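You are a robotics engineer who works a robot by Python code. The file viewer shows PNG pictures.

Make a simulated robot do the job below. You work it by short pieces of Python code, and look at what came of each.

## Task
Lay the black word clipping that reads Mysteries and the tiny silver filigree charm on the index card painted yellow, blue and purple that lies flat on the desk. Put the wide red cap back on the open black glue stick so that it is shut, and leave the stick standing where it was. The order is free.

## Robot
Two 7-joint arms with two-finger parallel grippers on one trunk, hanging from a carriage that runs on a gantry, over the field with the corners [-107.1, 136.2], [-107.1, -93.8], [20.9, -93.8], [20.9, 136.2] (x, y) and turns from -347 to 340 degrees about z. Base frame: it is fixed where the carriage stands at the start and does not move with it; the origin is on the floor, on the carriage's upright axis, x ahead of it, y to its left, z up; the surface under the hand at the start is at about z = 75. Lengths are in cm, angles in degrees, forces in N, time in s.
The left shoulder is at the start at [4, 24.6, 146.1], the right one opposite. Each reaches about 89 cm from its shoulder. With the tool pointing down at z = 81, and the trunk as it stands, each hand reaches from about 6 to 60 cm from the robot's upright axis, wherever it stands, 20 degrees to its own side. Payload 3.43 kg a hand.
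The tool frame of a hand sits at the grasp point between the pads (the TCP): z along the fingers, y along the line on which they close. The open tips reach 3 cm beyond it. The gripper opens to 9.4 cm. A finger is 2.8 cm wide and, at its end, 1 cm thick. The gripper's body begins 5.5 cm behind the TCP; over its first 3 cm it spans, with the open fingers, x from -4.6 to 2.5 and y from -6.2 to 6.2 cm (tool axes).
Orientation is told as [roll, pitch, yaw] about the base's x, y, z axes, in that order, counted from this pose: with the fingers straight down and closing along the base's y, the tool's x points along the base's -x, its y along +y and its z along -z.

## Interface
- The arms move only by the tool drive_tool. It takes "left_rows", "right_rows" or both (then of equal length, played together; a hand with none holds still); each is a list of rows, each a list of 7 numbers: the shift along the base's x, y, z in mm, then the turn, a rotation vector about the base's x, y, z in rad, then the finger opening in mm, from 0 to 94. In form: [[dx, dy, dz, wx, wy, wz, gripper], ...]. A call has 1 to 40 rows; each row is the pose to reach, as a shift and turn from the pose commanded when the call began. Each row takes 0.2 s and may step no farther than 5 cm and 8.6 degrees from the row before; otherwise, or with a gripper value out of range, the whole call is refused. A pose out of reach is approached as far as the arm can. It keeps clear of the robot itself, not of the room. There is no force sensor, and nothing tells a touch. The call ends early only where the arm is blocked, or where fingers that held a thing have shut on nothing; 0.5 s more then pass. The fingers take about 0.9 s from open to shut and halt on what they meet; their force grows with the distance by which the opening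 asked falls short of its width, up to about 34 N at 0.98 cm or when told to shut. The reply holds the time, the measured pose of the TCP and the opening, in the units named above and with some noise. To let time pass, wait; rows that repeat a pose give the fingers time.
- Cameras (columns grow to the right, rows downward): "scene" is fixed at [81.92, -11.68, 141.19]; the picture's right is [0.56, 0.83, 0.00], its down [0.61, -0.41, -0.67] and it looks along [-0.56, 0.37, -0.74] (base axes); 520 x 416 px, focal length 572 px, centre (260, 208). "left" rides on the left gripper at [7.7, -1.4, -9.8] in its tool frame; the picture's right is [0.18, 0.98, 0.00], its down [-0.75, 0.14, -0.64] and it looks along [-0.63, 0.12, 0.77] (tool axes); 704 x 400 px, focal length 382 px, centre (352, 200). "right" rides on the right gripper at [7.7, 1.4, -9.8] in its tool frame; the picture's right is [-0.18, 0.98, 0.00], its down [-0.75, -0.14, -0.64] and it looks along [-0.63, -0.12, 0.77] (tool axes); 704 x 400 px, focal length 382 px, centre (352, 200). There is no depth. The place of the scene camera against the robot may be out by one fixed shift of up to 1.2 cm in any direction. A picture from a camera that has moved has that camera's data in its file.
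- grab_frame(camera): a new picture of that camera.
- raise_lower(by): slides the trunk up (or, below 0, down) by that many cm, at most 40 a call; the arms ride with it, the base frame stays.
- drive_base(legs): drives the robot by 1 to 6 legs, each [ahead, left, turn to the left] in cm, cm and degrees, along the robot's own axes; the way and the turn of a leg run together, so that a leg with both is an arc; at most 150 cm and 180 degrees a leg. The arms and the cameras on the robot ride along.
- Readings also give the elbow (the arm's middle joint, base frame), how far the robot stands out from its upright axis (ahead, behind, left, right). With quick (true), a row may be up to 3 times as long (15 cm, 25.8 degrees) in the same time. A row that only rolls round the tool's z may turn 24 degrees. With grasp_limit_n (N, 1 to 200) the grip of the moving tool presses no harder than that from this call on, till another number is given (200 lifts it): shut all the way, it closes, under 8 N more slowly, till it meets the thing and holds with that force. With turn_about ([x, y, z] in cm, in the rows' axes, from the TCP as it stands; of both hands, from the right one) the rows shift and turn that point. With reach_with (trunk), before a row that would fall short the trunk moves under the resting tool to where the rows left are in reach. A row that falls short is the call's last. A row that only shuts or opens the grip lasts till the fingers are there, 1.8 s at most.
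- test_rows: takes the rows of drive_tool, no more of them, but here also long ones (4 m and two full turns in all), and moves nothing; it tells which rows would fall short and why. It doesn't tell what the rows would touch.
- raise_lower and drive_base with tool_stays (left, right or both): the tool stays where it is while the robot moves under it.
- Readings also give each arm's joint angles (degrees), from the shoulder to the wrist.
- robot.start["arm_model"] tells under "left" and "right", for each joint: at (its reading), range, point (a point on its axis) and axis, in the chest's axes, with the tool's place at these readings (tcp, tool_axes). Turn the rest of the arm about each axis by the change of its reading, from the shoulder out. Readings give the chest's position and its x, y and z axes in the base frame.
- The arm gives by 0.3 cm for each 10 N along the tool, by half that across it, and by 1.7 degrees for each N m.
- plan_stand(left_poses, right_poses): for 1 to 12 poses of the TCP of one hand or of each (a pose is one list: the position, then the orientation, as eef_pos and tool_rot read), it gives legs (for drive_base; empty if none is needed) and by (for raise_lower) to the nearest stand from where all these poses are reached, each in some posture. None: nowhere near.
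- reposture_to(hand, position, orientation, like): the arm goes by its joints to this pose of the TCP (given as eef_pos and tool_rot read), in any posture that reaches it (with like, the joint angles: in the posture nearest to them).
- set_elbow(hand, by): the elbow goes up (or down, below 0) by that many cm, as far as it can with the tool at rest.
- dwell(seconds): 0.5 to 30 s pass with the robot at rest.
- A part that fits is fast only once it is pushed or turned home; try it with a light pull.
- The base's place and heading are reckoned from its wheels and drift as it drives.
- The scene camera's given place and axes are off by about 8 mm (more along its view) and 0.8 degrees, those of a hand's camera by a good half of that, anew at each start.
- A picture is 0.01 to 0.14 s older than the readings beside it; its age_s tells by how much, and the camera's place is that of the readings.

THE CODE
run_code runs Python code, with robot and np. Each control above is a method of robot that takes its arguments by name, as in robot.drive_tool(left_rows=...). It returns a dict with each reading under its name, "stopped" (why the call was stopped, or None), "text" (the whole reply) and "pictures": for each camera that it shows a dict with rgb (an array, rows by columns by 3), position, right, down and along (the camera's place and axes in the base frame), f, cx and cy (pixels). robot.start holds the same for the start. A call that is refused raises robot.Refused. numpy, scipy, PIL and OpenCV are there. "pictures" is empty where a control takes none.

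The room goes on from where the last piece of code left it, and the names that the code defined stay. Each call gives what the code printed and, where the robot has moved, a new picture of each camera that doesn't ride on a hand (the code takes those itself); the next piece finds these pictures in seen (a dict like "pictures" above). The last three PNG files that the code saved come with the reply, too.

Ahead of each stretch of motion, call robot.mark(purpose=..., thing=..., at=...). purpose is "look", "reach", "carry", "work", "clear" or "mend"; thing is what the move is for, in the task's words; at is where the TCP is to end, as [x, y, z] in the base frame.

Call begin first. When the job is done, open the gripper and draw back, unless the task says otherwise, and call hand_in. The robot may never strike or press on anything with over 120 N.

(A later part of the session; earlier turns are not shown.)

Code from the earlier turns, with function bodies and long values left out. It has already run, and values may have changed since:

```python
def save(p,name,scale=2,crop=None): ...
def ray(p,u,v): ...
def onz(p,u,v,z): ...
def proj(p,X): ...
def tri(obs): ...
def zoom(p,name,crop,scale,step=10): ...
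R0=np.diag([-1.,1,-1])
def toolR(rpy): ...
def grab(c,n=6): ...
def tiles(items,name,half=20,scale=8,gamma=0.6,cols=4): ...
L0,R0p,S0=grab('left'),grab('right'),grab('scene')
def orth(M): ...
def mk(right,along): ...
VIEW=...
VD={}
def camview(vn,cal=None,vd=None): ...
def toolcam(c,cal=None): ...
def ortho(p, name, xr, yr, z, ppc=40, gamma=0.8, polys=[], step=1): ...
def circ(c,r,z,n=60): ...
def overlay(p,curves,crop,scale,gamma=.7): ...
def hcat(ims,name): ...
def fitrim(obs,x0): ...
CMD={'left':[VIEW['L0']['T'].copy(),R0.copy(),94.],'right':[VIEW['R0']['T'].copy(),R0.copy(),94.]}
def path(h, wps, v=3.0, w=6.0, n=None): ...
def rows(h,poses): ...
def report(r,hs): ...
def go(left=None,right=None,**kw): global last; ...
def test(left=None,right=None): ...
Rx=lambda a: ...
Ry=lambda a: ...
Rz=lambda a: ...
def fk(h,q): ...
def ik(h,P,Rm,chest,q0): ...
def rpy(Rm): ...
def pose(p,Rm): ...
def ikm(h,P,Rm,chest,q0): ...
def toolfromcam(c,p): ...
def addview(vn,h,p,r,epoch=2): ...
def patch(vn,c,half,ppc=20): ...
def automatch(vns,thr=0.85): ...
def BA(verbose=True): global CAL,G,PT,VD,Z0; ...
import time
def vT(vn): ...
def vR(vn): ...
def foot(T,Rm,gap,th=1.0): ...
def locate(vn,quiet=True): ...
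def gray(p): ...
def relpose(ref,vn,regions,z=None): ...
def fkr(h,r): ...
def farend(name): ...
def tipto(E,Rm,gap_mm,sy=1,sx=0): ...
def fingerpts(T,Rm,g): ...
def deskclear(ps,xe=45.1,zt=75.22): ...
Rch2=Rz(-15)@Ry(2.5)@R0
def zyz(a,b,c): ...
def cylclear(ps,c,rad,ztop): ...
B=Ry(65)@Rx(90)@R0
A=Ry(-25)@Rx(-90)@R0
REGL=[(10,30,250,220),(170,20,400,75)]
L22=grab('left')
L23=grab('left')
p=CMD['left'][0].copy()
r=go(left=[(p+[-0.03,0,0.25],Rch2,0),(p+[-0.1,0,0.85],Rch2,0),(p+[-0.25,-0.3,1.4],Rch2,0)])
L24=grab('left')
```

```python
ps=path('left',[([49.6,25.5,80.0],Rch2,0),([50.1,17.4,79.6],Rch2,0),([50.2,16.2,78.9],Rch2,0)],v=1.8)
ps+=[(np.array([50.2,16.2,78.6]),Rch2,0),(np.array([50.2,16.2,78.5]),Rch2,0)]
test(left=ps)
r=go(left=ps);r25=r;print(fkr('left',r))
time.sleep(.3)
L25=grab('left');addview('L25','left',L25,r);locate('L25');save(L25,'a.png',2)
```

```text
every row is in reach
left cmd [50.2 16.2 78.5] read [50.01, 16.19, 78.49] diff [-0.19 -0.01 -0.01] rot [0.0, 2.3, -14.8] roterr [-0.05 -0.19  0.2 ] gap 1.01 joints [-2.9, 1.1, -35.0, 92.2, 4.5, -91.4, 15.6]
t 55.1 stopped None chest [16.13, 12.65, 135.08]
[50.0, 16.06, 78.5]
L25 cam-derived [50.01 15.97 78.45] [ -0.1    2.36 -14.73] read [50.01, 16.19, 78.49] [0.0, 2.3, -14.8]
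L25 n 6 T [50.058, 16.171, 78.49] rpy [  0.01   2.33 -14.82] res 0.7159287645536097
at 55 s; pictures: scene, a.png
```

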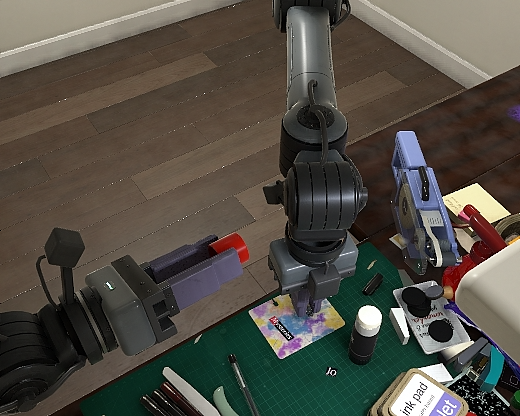

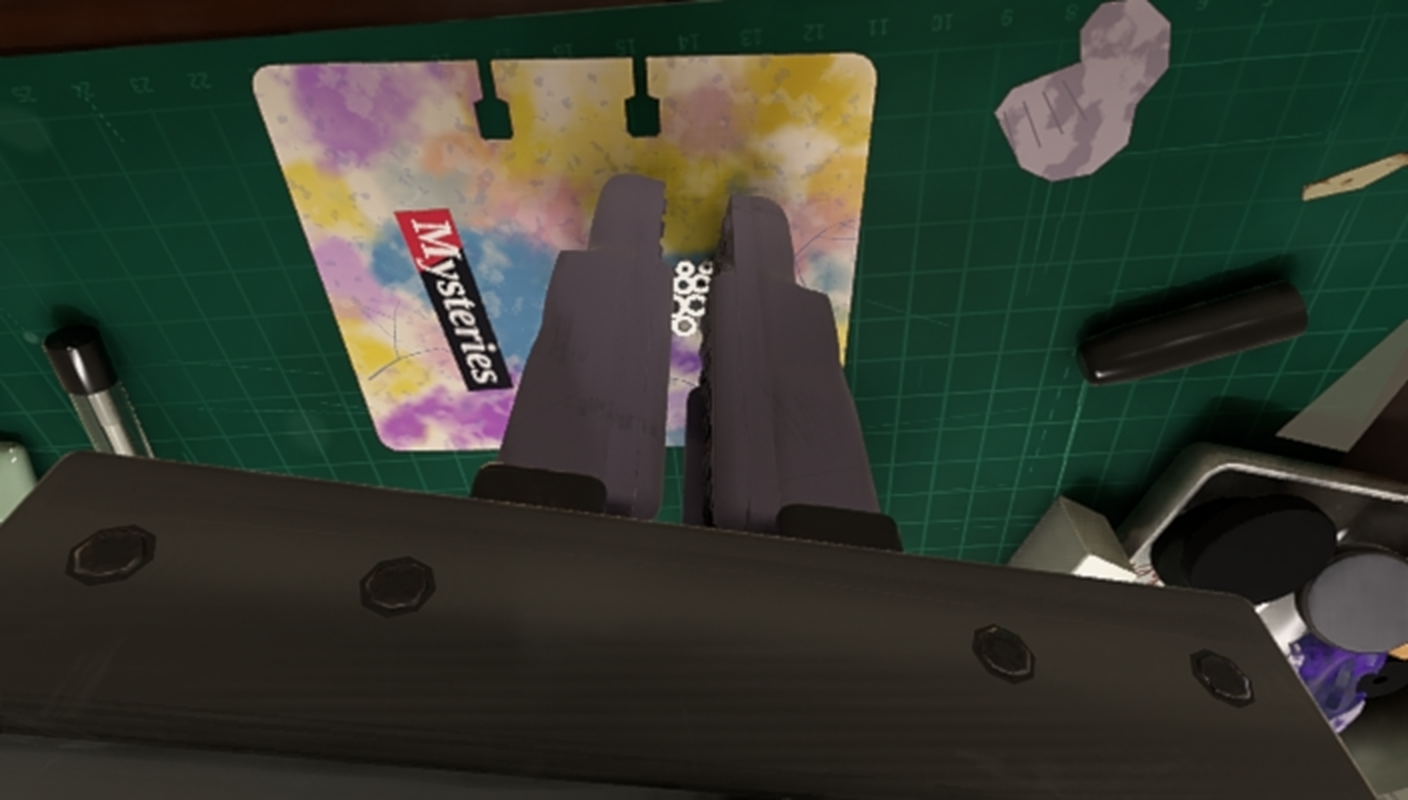

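```python
def handpts(T,Rm,g,h='left'):
    s=-1 if h=='left' else 1
    q=[[x,y,z] for x in (-2.5,2.5) for y in (-4.8,0,4.8) for z in (-5.5,-9,-13)]+[[-4.6,y,z] for y in (-2.5,2.5) for z in (-5.5,-12)]
    q+=[[7.7+a,1.4*s+b,z] for a in (-2,2.5) for b in (-2,2) for z in (-8.5,-13)]
    q+=[[6.5*np.cos(t),6.5*np.sin(t),z] for t in np.arange(0,6.28,.5) for z in (-14,-19,-25,-32)]
    return np.vstack([fingerpts(T,Rm,g),T+np.array(q)@Rm.T])
def boxclear(ps,lo,hi,h='left'):
    return np.round([np.min(np.linalg.norm(np.maximum(0,np.maximum(np.array(lo)-handpts(*p,h),handpts(*p,h)-hi)),axis=1)) for p in ps],1)
p=CMD['left'][0].copy()
Am=zyz(-45,35,55)
robot.mark(purpose='clear',thing='tiny silver filigree charm',at=[51,18,86])
r=go(left=[(p+[0,0,-0.1],Rch2,0),(p+[0,0,-0.1],Rch2,24)])
ps=path('left',[(p+[0,0,1.6],Rch2,24),([51,18,86],Am,50)],v=1.6,w=7.5)
print(deskclear(ps),boxclear(ps,[57.5,16,75],[61,19.5,84.3]),boxclear(ps,[36,30,75],[66,48,86]))
test(left=ps+[([50,13,95],A,50),([50,7.5,95],A,50)])
r=go(left=ps);r26=r
time.sleep(.3)
L26=grab('left');addview('L26','left',L26,r);locate('L26');save(L26,'a.png',2)
zoom(grab('scene'),'b.png',(230,240,400,380),6)
```

```text
left cmd [50.2 16.2 78.4] read [50.06, 16.15, 78.32] diff [-0.14 -0.05 -0.08] rot [-0.1, 2.3, -14.8] roterr [-0.15 -0.17  0.2 ] gap 2.39 joints [-2.9, 1.1, -35.0, 92.0, 4.5, -91.2, 15.6]
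t 56.0 stopped None chest [16.14, 12.64, 135.08]
[0.43 1.35 2.54 3.42 4.22 4.93 5.52 5.96 6.14 6.18] [2.  2.1 3.  4.2 5.  4.8 4.6 4.3 4.1 4. ] [8.6 8.6 8.3 8.  7.6 7.3 7.  6.3 5.9 5.8]
every row is in reach
left cmd [51. 18. 86.] read [50.89, 18.14, 85.98] diff [-0.11  0.14 -0.02] rot [-29.9, -19.0, 15.0] roterr [-0.11  0.18 -0.18] gap 5.01 joints [-25.8, -9.1, -7.1, 115.2, -28.1, -62.0, 38.0]
t 59.2 stopped None chest [16.14, 12.64, 135.1]
L26 cam-derived [51.02 17.97 85.81] [-29.89 -18.95  14.99] read [50.89, 18.14, 85.98] [-29.9, -19.0, 15.0]
L26 n 3 T [50.929, 18.222, 85.799] rpy [-29.89 -18.97  15.04] res 0.17695997531633625
at 59 s; pictures: scene, a.png, b.png
```

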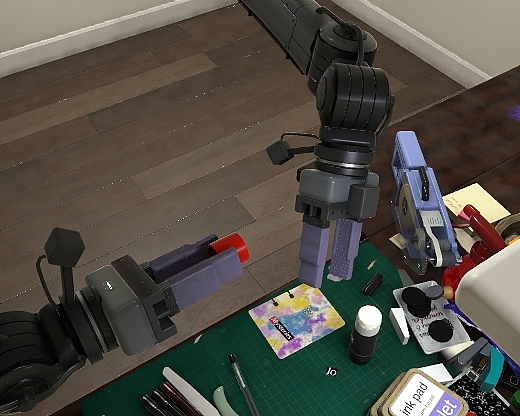

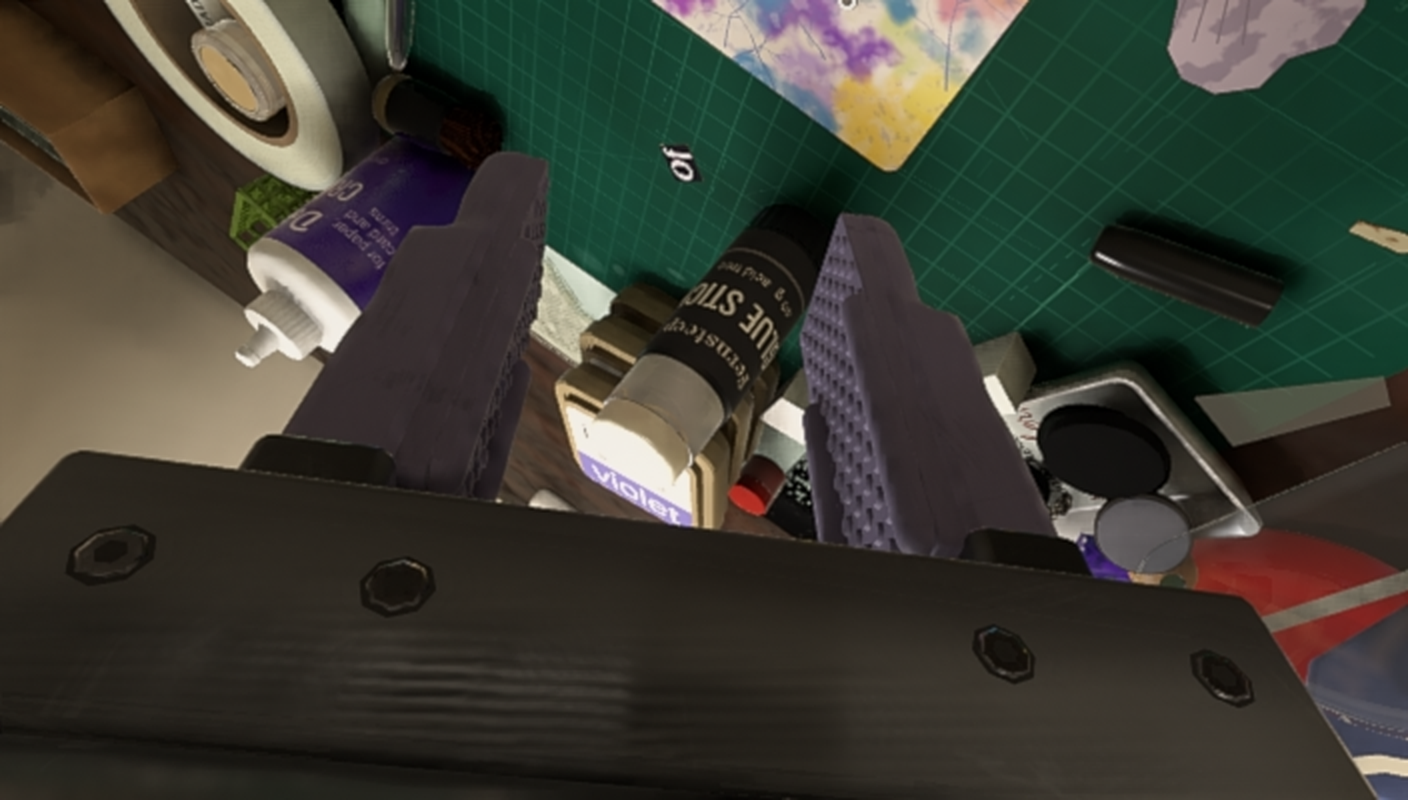

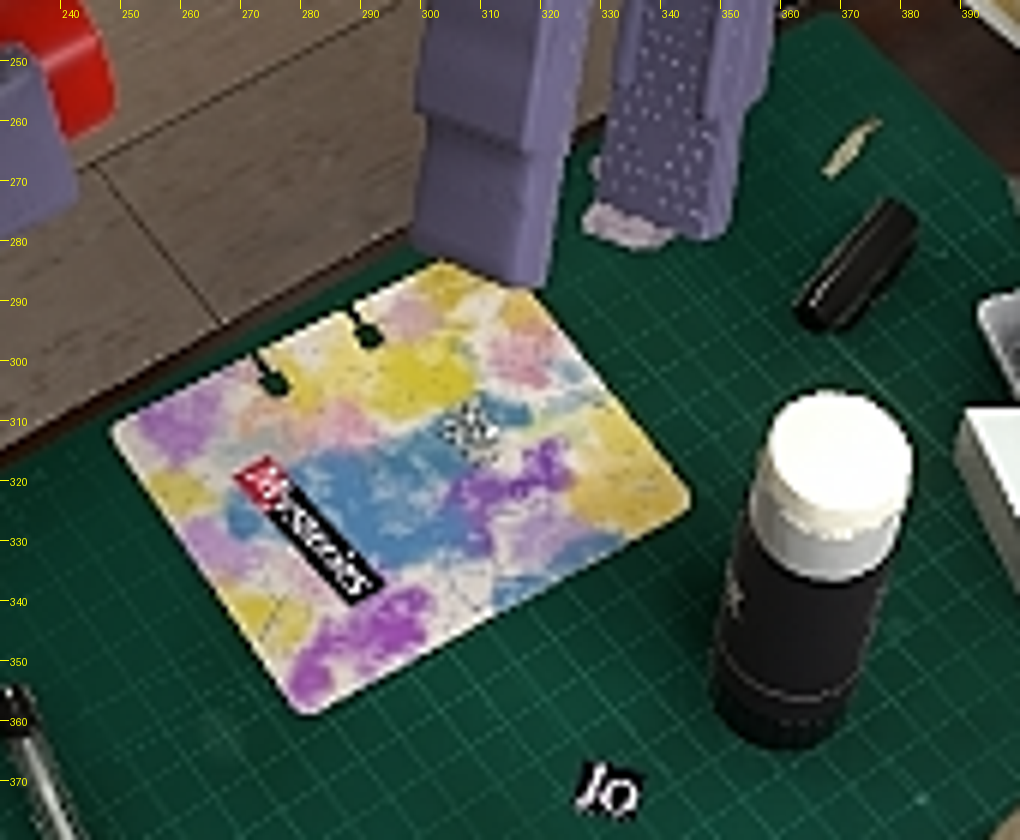

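```python
ps=path('left',[([50.25,13.5,95],A,50),([50.25,10.7,95],A,50)],v=1.8,w=7.5)
print(len(ps),boxclear(ps,[57.5,16,75],[61,19.5,84.3]),boxclear(ps,[36,30,75],[66,48,86]),boxclear(ps,[47,-5,92],[53,6.6,98]))
test(left=ps)
robot.mark(purpose='reach',thing='wide red cap',at=[50.15,7.5,95.0])
r=go(left=ps);r27=r;report(r,['right'])
time.sleep(.3)
L27,R27=grab('left'),grab('right');addview('L27','left',L27,r);addview('R27','right',R27,r)
def tcirc(c,rad,z): return circ(c,rad,z)
cc=[tcirc([0,0],1.62,1.45),tcirc([0,0],1.62,4.45)]
overlay(dict(toolcam('right'),rgb=R27['rgb']),cc,(200,0,520,260),4).save('a.png')
overlay(camview('L27'),[vT('R27')+c@vR('R27').T for c in cc],(200,0,520,260),4).save('b.png')
```

```text
15 [4.1 4.1 4.1 4.2 4.7 5.5 6.3 7.2 8.3 8.6 8.2 8.  8.  8.  8. ] [5.8 6.  6.3 6.5 6.8 6.9 7.  6.6 5.6 4.6 3.5 2.6 2.6 2.6 2.6] [8.7 8.4 8.  7.  6.2 5.8 5.5 5.2 4.8 4.5 4.1 3.3 2.1 1.4 1.1]
every row is in reach
left cmd [50.25 10.7  95.  ] read [50.21, 10.75, 94.87] diff [-0.04  0.05 -0.13] rot [-90.2, -25.0, 0.1] roterr [-0.18 -0.    0.02] gap 5.01 joints [3.9, 23.6, -30.6, 92.5, -58.5, 22.5, 71.3]
t 63.6 stopped None chest [16.14, 12.64, 135.11]
right cmd [50.  2. 95.] read [50.09, 2.07, 95.0] diff [0.09 0.07 0.  ] rot [90.3, 65.0, 0.2] roterr [ 0.13  0.   -0.07] gap 3.23 joints [-0.4, 33.0, -18.0, 91.2, -70.9, 32.8, 156.2]
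t 63.6 stopped None chest [16.14, 12.64, 135.11]
L27 cam-derived [50.19 10.67 95.05] [-90.07 -24.87  -0.  ] read [50.21, 10.75, 94.87] [-90.2, -25.0, 0.1]
R27 cam-derived [50.16  1.91 94.78] [90.18 64.96 -0.15] read [50.09, 2.07, 95.0] [90.3, 65.0, 0.2]
at 64 s; pictures: scene, a.png, b.png
```

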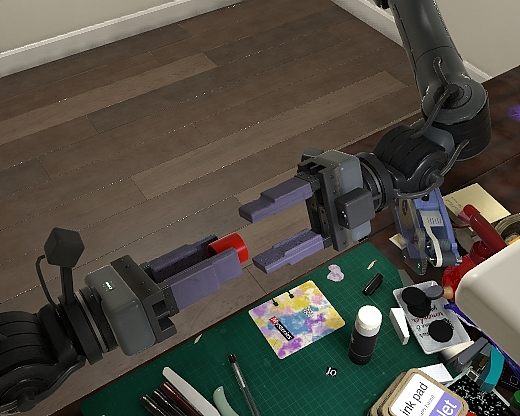

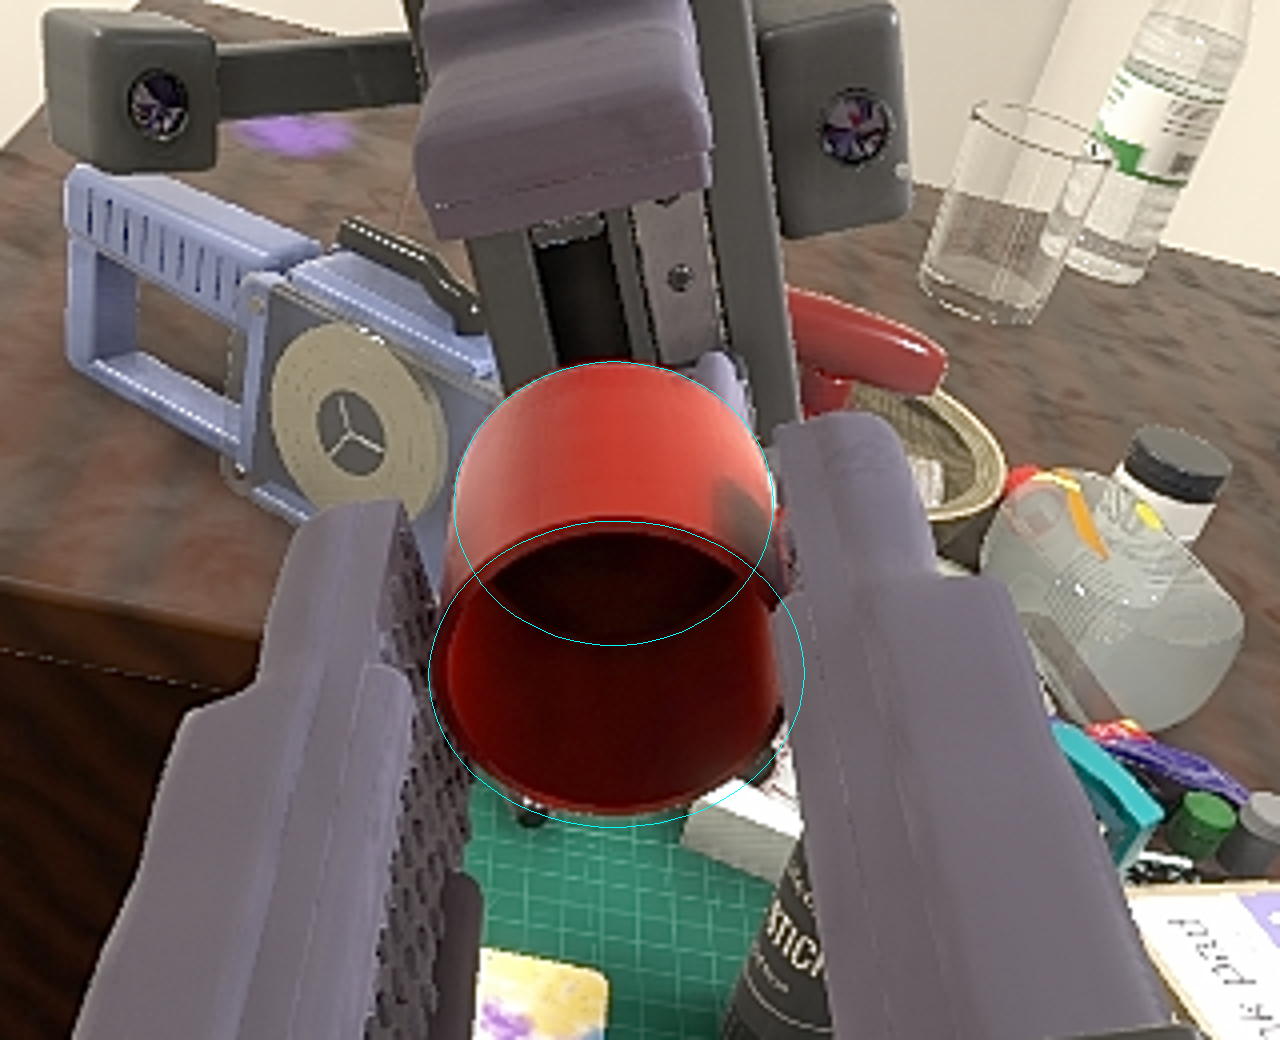

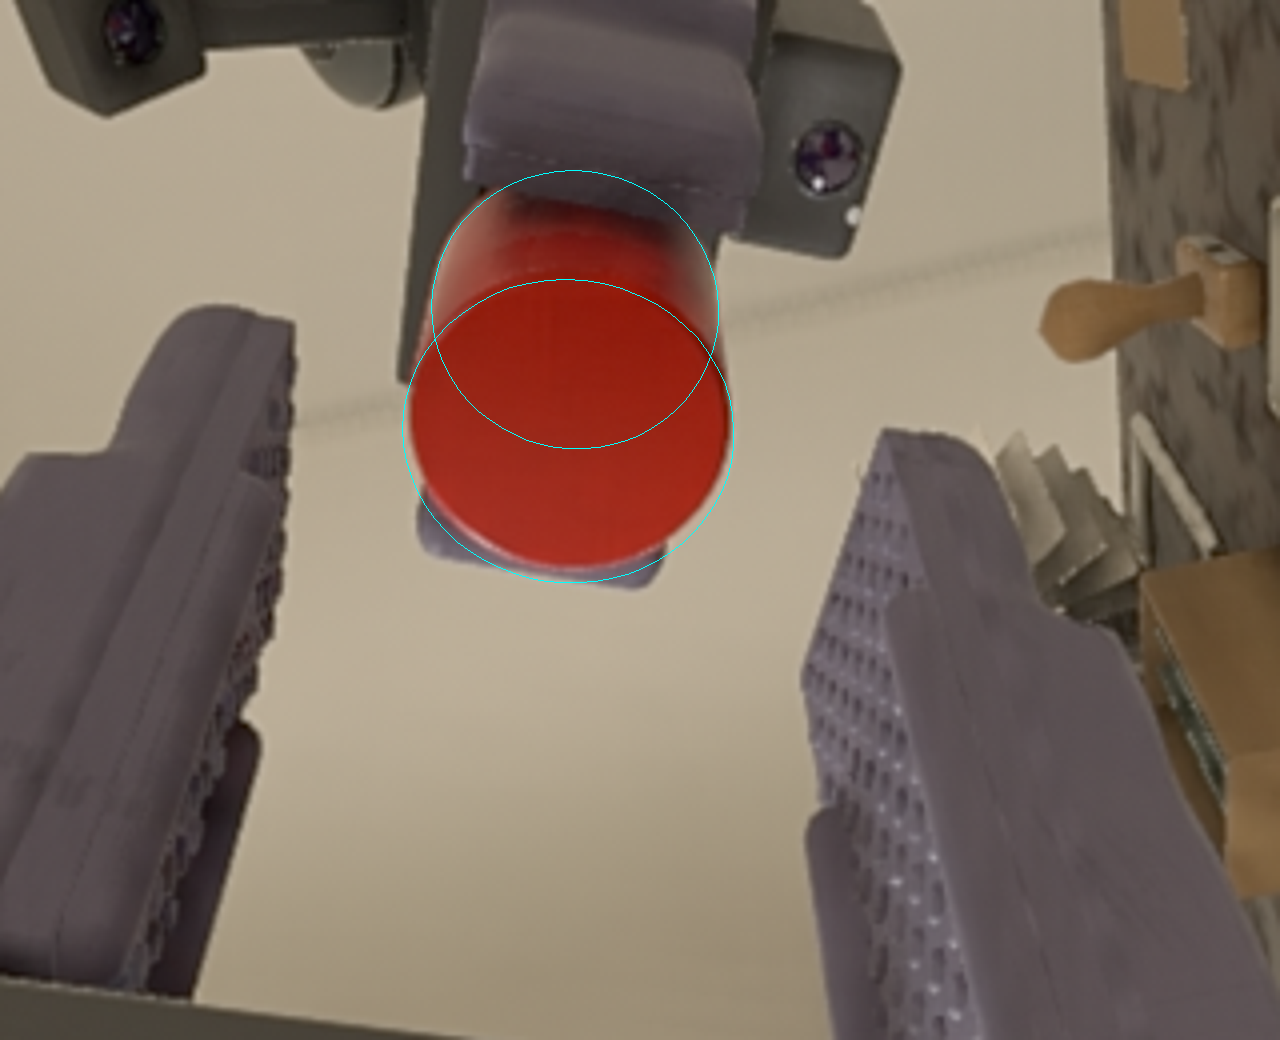

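```python
ce=vR('L27').T@(vT('R27')+vR('R27')@[0,0,4.45]-vT('L27'));print(ce)
p=CMD['left'][0].copy()
tgt=p+A@np.array([ce[0],ce[1],ce[2]-0.95])
ps=path('left',[(tgt,A,50)],n=4);ps.insert(3,(tgt+[0,0.15,0],A,50))
test(left=ps)
r=go(left=ps);r28=r
time.sleep(.3)
L28,R28=grab('left'),grab('right');addview('L28','left',L28,r);addview('R28','right',R28,r)
cl=[tcirc([0,0],1.62,0.95),tcirc([0,0],1.62,3.95)]
ft=[np.vstack([f,f[:1]]) for f in foot(vT('L28'),vR('L28'),5.1)]
overlay(camview('R28'),ft,(200,0,520,260),4).save('a.png')
overlay(dict(toolcam('left'),rgb=L28['rgb']),cl,(200,20,520,280),4).save('b.png')
```

```text
[ 0.07 -0.04  4.25]
every row is in reach
left cmd [50.17  7.4  95.01] read [50.09, 7.42, 94.96] diff [-0.08  0.02 -0.05] rot [-90.2, -25.0, 0.1] roterr [-0.18 -0.    0.02] gap 5.01 joints [4.8, 20.1, -32.7, 91.3, -56.9, 19.4, 71.1]
t 64.8 stopped None chest [16.14, 12.64, 135.11]
L28 cam-derived [50.17  7.26 94.99] [-90.02 -24.85   0.15] read [50.09, 7.42, 94.96] [-90.2, -25.0, 0.1]
R28 cam-derived [50.05  1.96 94.91] [90.12 65.07 -0.15] read [50.08, 2.07, 94.99] [90.3, 65.0, 0.2]
at 65 s; pictures: scene, a.png, b.png
```

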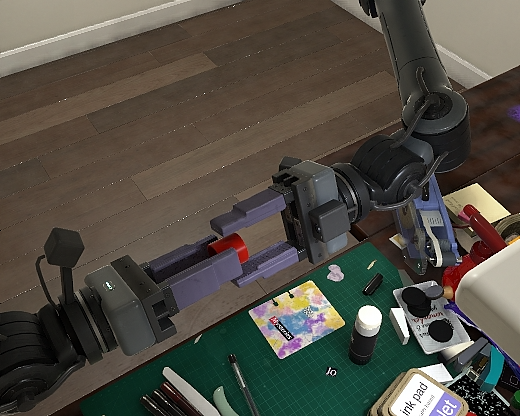

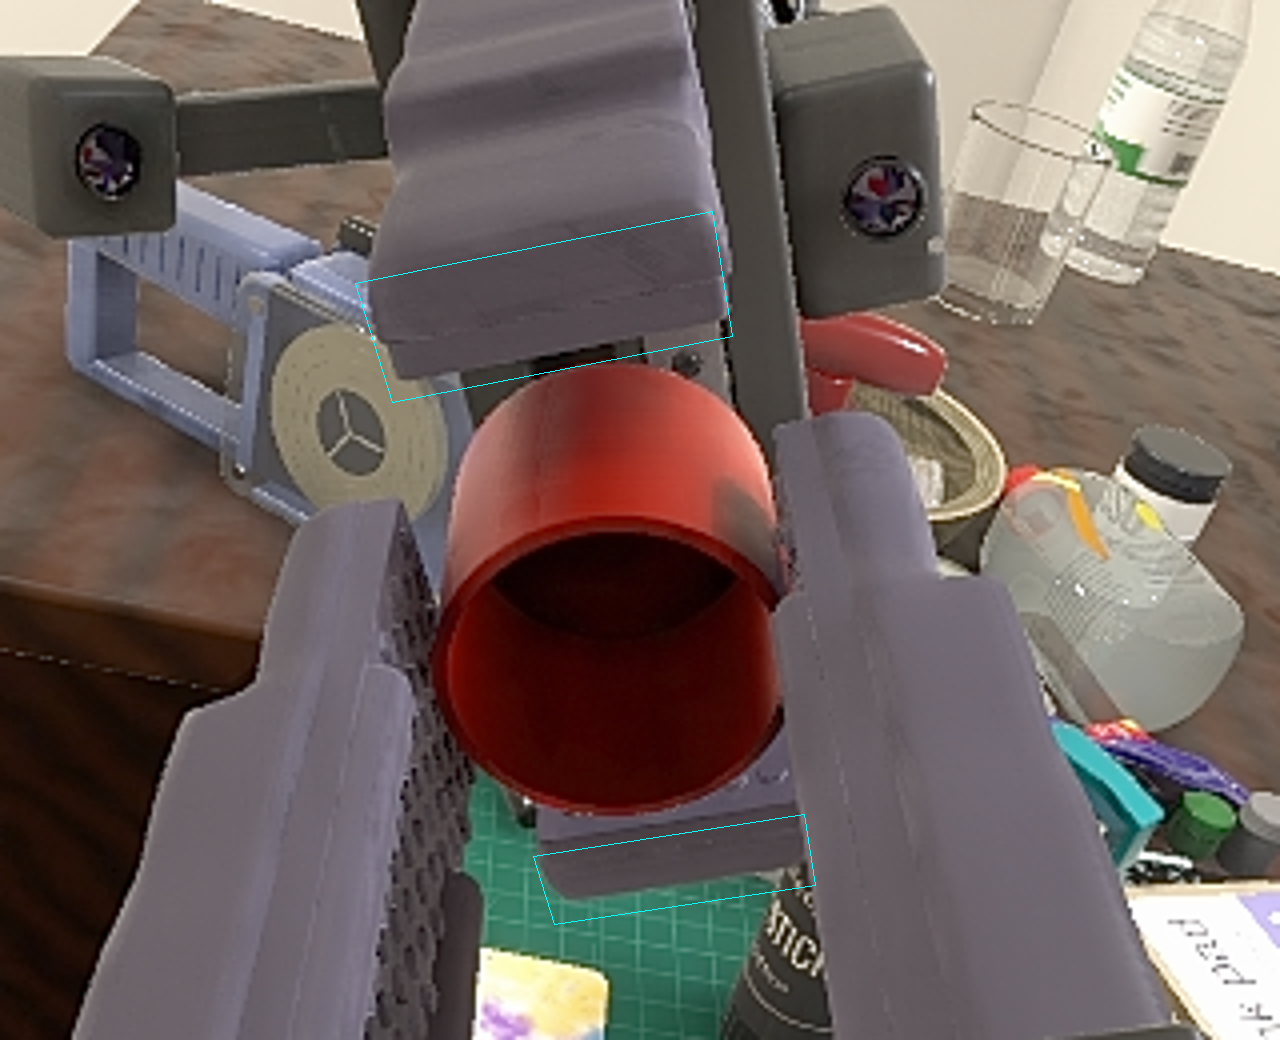

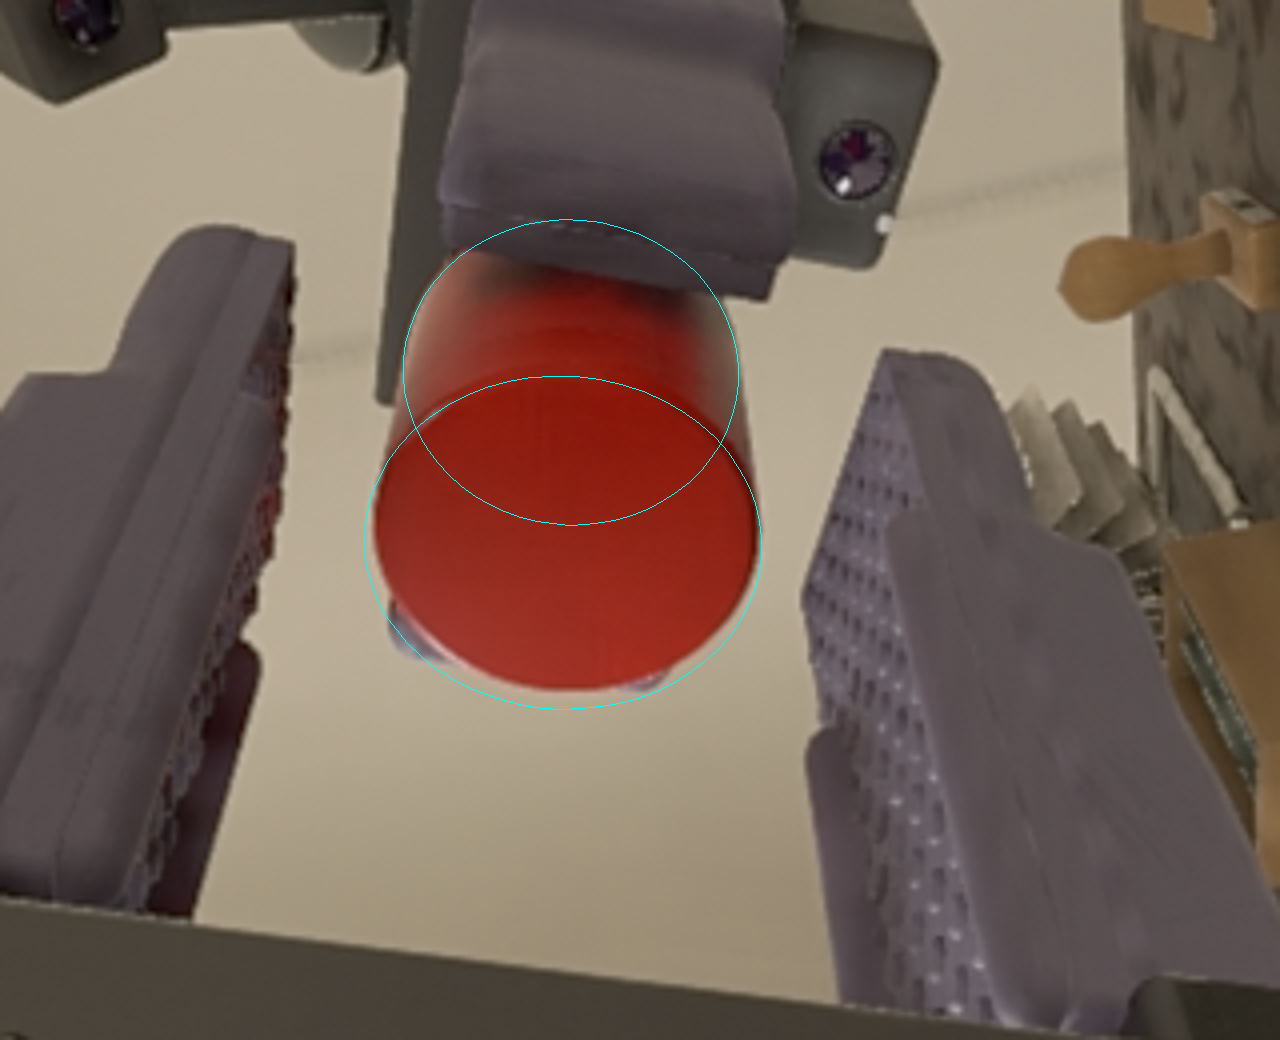

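```python
p=CMD['left'][0].copy()
r=go(left=[(p,A,0)],grasp_limit_n=200);r29=r;report(r,['right'])
for T in ([50,-4,95],[52,-3,89],[54,-3,89]):
    VIEW['tmp']=dict(cam='right',T=np.array(T,float),R=B,p=R28);VD['tmp']=np.zeros(6);c=camview('tmp')
    print(T,[proj(c,[59.3,17.7,z]) for z in (75.2,82,86)],[proj(toolcam('right'),[sx*1.4,g/2,3]) for g in (6,9.4) for sx in (1,-1)])
del VIEW['tmp']
st=np.array([59.29,17.73])
def stickc(st): return [circ(st,1.36,84.1),circ(st,1.44,83.3),circ(st,1.54,81.85),circ(st,1.54,76.85),circ(st,1.5,Z0)]
hcat([overlay(camview('L26'),stickc(st),(280,90,430,260),5),overlay(camview('R0'),stickc(st),(555,60,660,160),6)],'a.png')
zoom(L26,'b.png',(280,150,390,260),9)
zoom(R0p,'c.png',(585,90,660,160),12)
```

```text
left cmd [50.17  7.4  95.01] read [50.1, 7.41, 94.96] diff [-0.07  0.01 -0.05] rot [-90.2, -25.0, 0.1] roterr [-0.18 -0.    0.02] gap 3.17 joints [4.9, 20.0, -32.8, 91.3, -56.9, 19.4, 71.1]
t 65.6 stopped None chest [16.14, 12.64, 135.11]
right cmd [50.  2. 95.] read [50.08, 2.07, 94.99] diff [ 0.08  0.07 -0.01] rot [90.3, 65.0, 0.1] roterr [ 0.13  0.   -0.17] gap 3.23 joints [-0.4, 33.0, -18.0, 91.2, -70.9, 32.8, 156.2]
t 65.6 stopped None chest [16.14, 12.64, 135.11]
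[50, -4, 95] [array([390.73, 221.37]), array([411.08, 173.3 ]), array([425.3, 139.7])] [array([431.29,  98.75]), array([435.91, 164.43]), array([481.69,  89.46]), array([480.32, 157.19])]
[52, -3, 89] [array([390.46, 181.82]), array([413.71, 121.81]), array([430.36,  78.82])] [array([431.29,  98.75]), array([435.91, 164.43]), array([481.69,  89.46]), array([480.32, 157.19])]
[54, -3, 89] [array([370.96, 178.03]), array([391.93, 116.97]), array([406.98,  73.15])] [array([431.29,  98.75]), array([435.91, 164.43]), array([481.69,  89.46]), array([480.32, 157.19])]
at 66 s; pictures: scene, a.png, b.png, c.png
```

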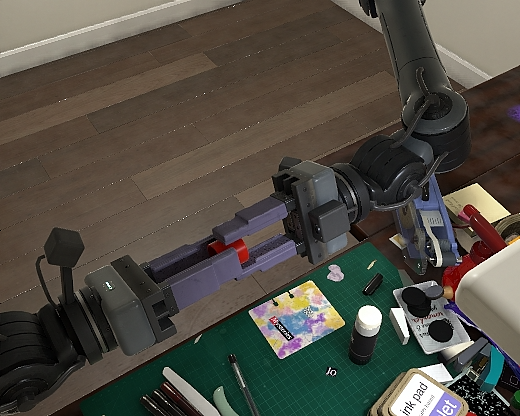

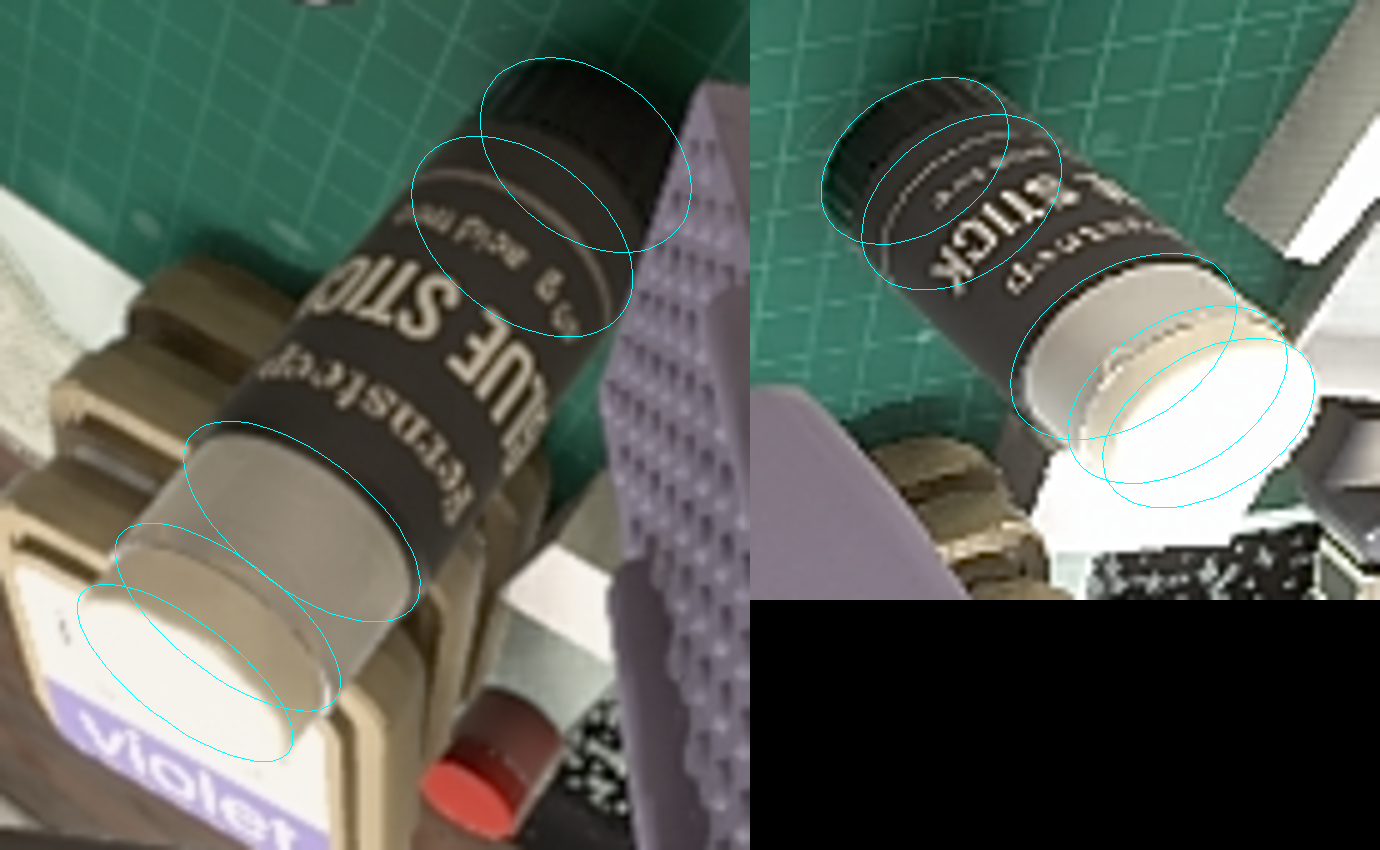

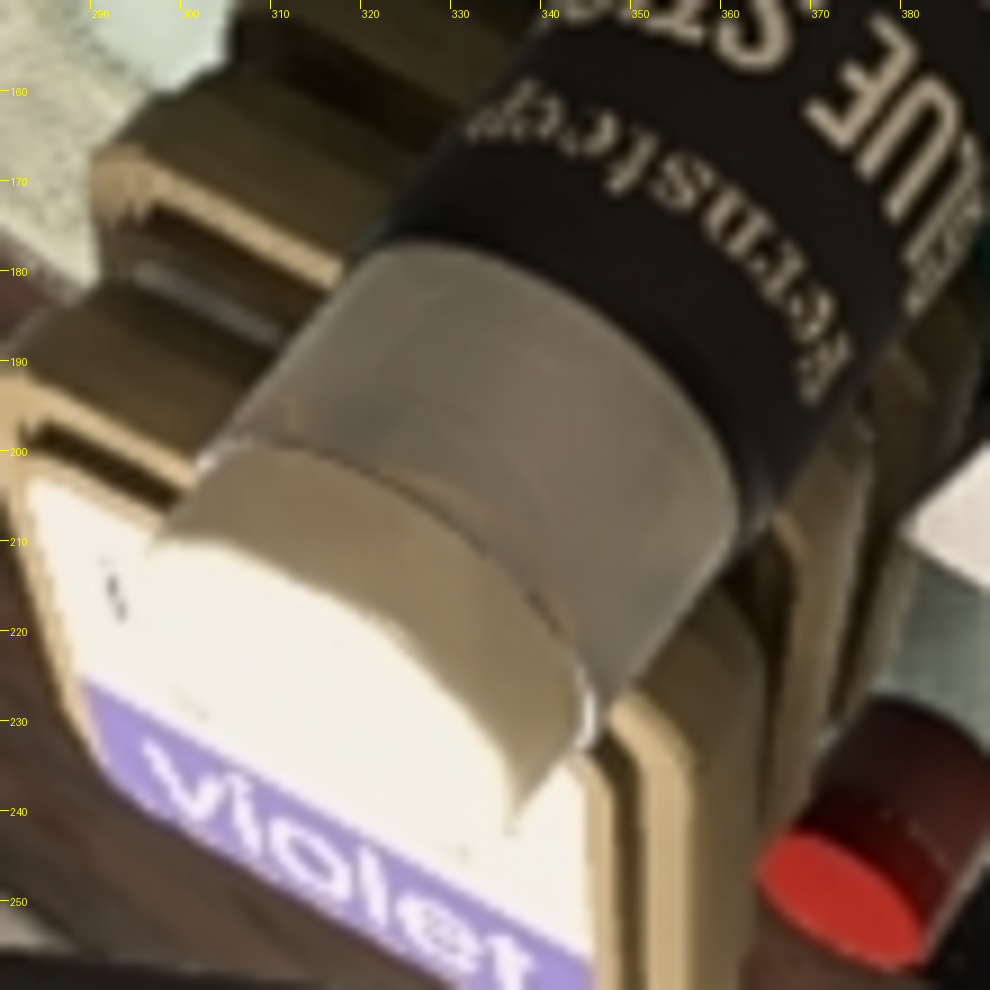

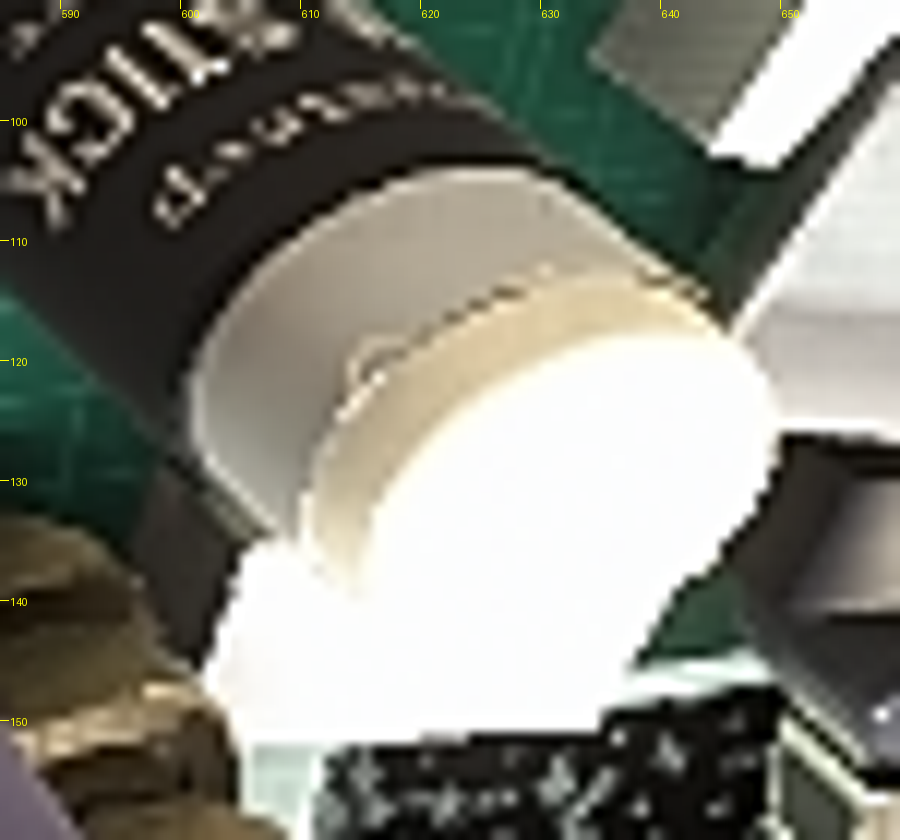

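```python
Rcap=Rz(-10)@R0
p=CMD['right'][0].copy()
pr_=[(p,B,62)];g0=CMD['right'][2];CMD['right'][2]=62
pr_+=path('right',[([50,-1,95],B,70),([54,-3.5,89],B,70)],v=2.2);CMD['right'][2]=g0
test(right=pr_)
robot.mark(purpose='clear',thing='wide red cap',at=[54,-3.5,89])
r=go(right=pr_);report(r,['left'])
assert not r['stopped'] and r['left_finger_gap']>2.9
L30=grab('left');R30=grab('right');addview('R30','right',R30,r)
ps=path('left',[([54,16,92.5],Am,0),([59.35,17.73,89.9],Rcap,0)],v=2.0,w=7.5);ps.append((np.array([59.35,17.73,89.5]),Rcap,0));ps.append((np.array([59.35,17.73,89.4]),Rcap,0))
print(len(ps),boxclear(ps,[57.5,16,75],[61,19.5,84.3]),boxclear(ps,[36,30,75],[66,48,86]))
t=robot.test_rows(left_rows=rows('left',ps))['text'];print(t)
assert 'every row' in t
robot.mark(purpose='carry',thing='wide red cap',at=[59.3,17.73,85.9])
r=go(left=ps);r31=r;print(fkr('left',r))
time.sleep(.3)
L31,R31,S31=grab('left'),grab('right'),grab('scene');addview('L31','left',L31,r);addview('R31','right',R31,r)
save(L31,'a.png',2);save(R31,'b.png',2);zoom(L30,'c.png',(270,55,410,210),7)
```

```text
every row is in reach
right cmd [54.  -3.5 89. ] read [53.91, -3.37, 89.04] diff [-0.09  0.13  0.04] rot [90.4, 64.9, 0.1] roterr [ 0.17 -0.1  -0.26] gap 7.05 joints [16.7, 37.7, -38.5, 66.5, -71.0, 49.4, 143.4]
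t 68.5 stopped None chest [16.14, 12.63, 135.08]
left cmd [50.17  7.4  95.01] read [50.1, 7.39, 94.96] diff [-0.07 -0.01 -0.05] rot [-90.2, -25.0, 0.1] roterr [-0.18 -0.    0.02] gap 3.17 joints [4.9, 20.0, -32.7, 91.4, -56.9, 19.4, 71.2]
t 68.5 stopped None chest [16.14, 12.63, 135.08]
R30 cam-derived [53.96 -3.47 89.11] [90.23 64.87  0.04] read [53.91, -3.37, 89.04] [90.4, 64.9, 0.1]
21 [7.3 8.  8.6 8.8 9.3 9.7 9.9 8.7 7.6 6.7 6.  5.3 4.7 4.  3.4 3.  2.8 2.6
 2.6 2.2 2.1] [ 2.8  3.7  4.8  5.9  7.7  8.5  9.6 10.8 11.1 11.1 11.3 11.3 11.3 11.4
 11.5 11.5 11.3 11.1 11.1 11.  11. ]
every row is in reach
left cmd [59.35 17.73 89.4 ] read [59.24, 17.7, 89.35] diff [-0.11 -0.03 -0.05] rot [0.1, 0.1, -9.6] roterr [0.12 0.08 0.4 ] gap 3.17 joints [65.9, 16.8, -91.0, 86.2, -80.1, -22.5, 147.9]
t 73.2 stopped None chest [16.1, 12.63, 134.93]
[59.315, 17.551, 89.53]
L31 cam-derived [59.3  17.6  89.21] [ 0.14  0.05 -9.6 ] read [59.24, 17.7, 89.35] [0.1, 0.1, -9.6]
R31 cam-derived [53.97 -3.46 89.12] [90.12 64.9  -0.08] read [53.92, -3.35, 89.05] [90.2, 65.0, -0.1]
at 73 s; pictures: scene, a.png, b.png, c.png
```

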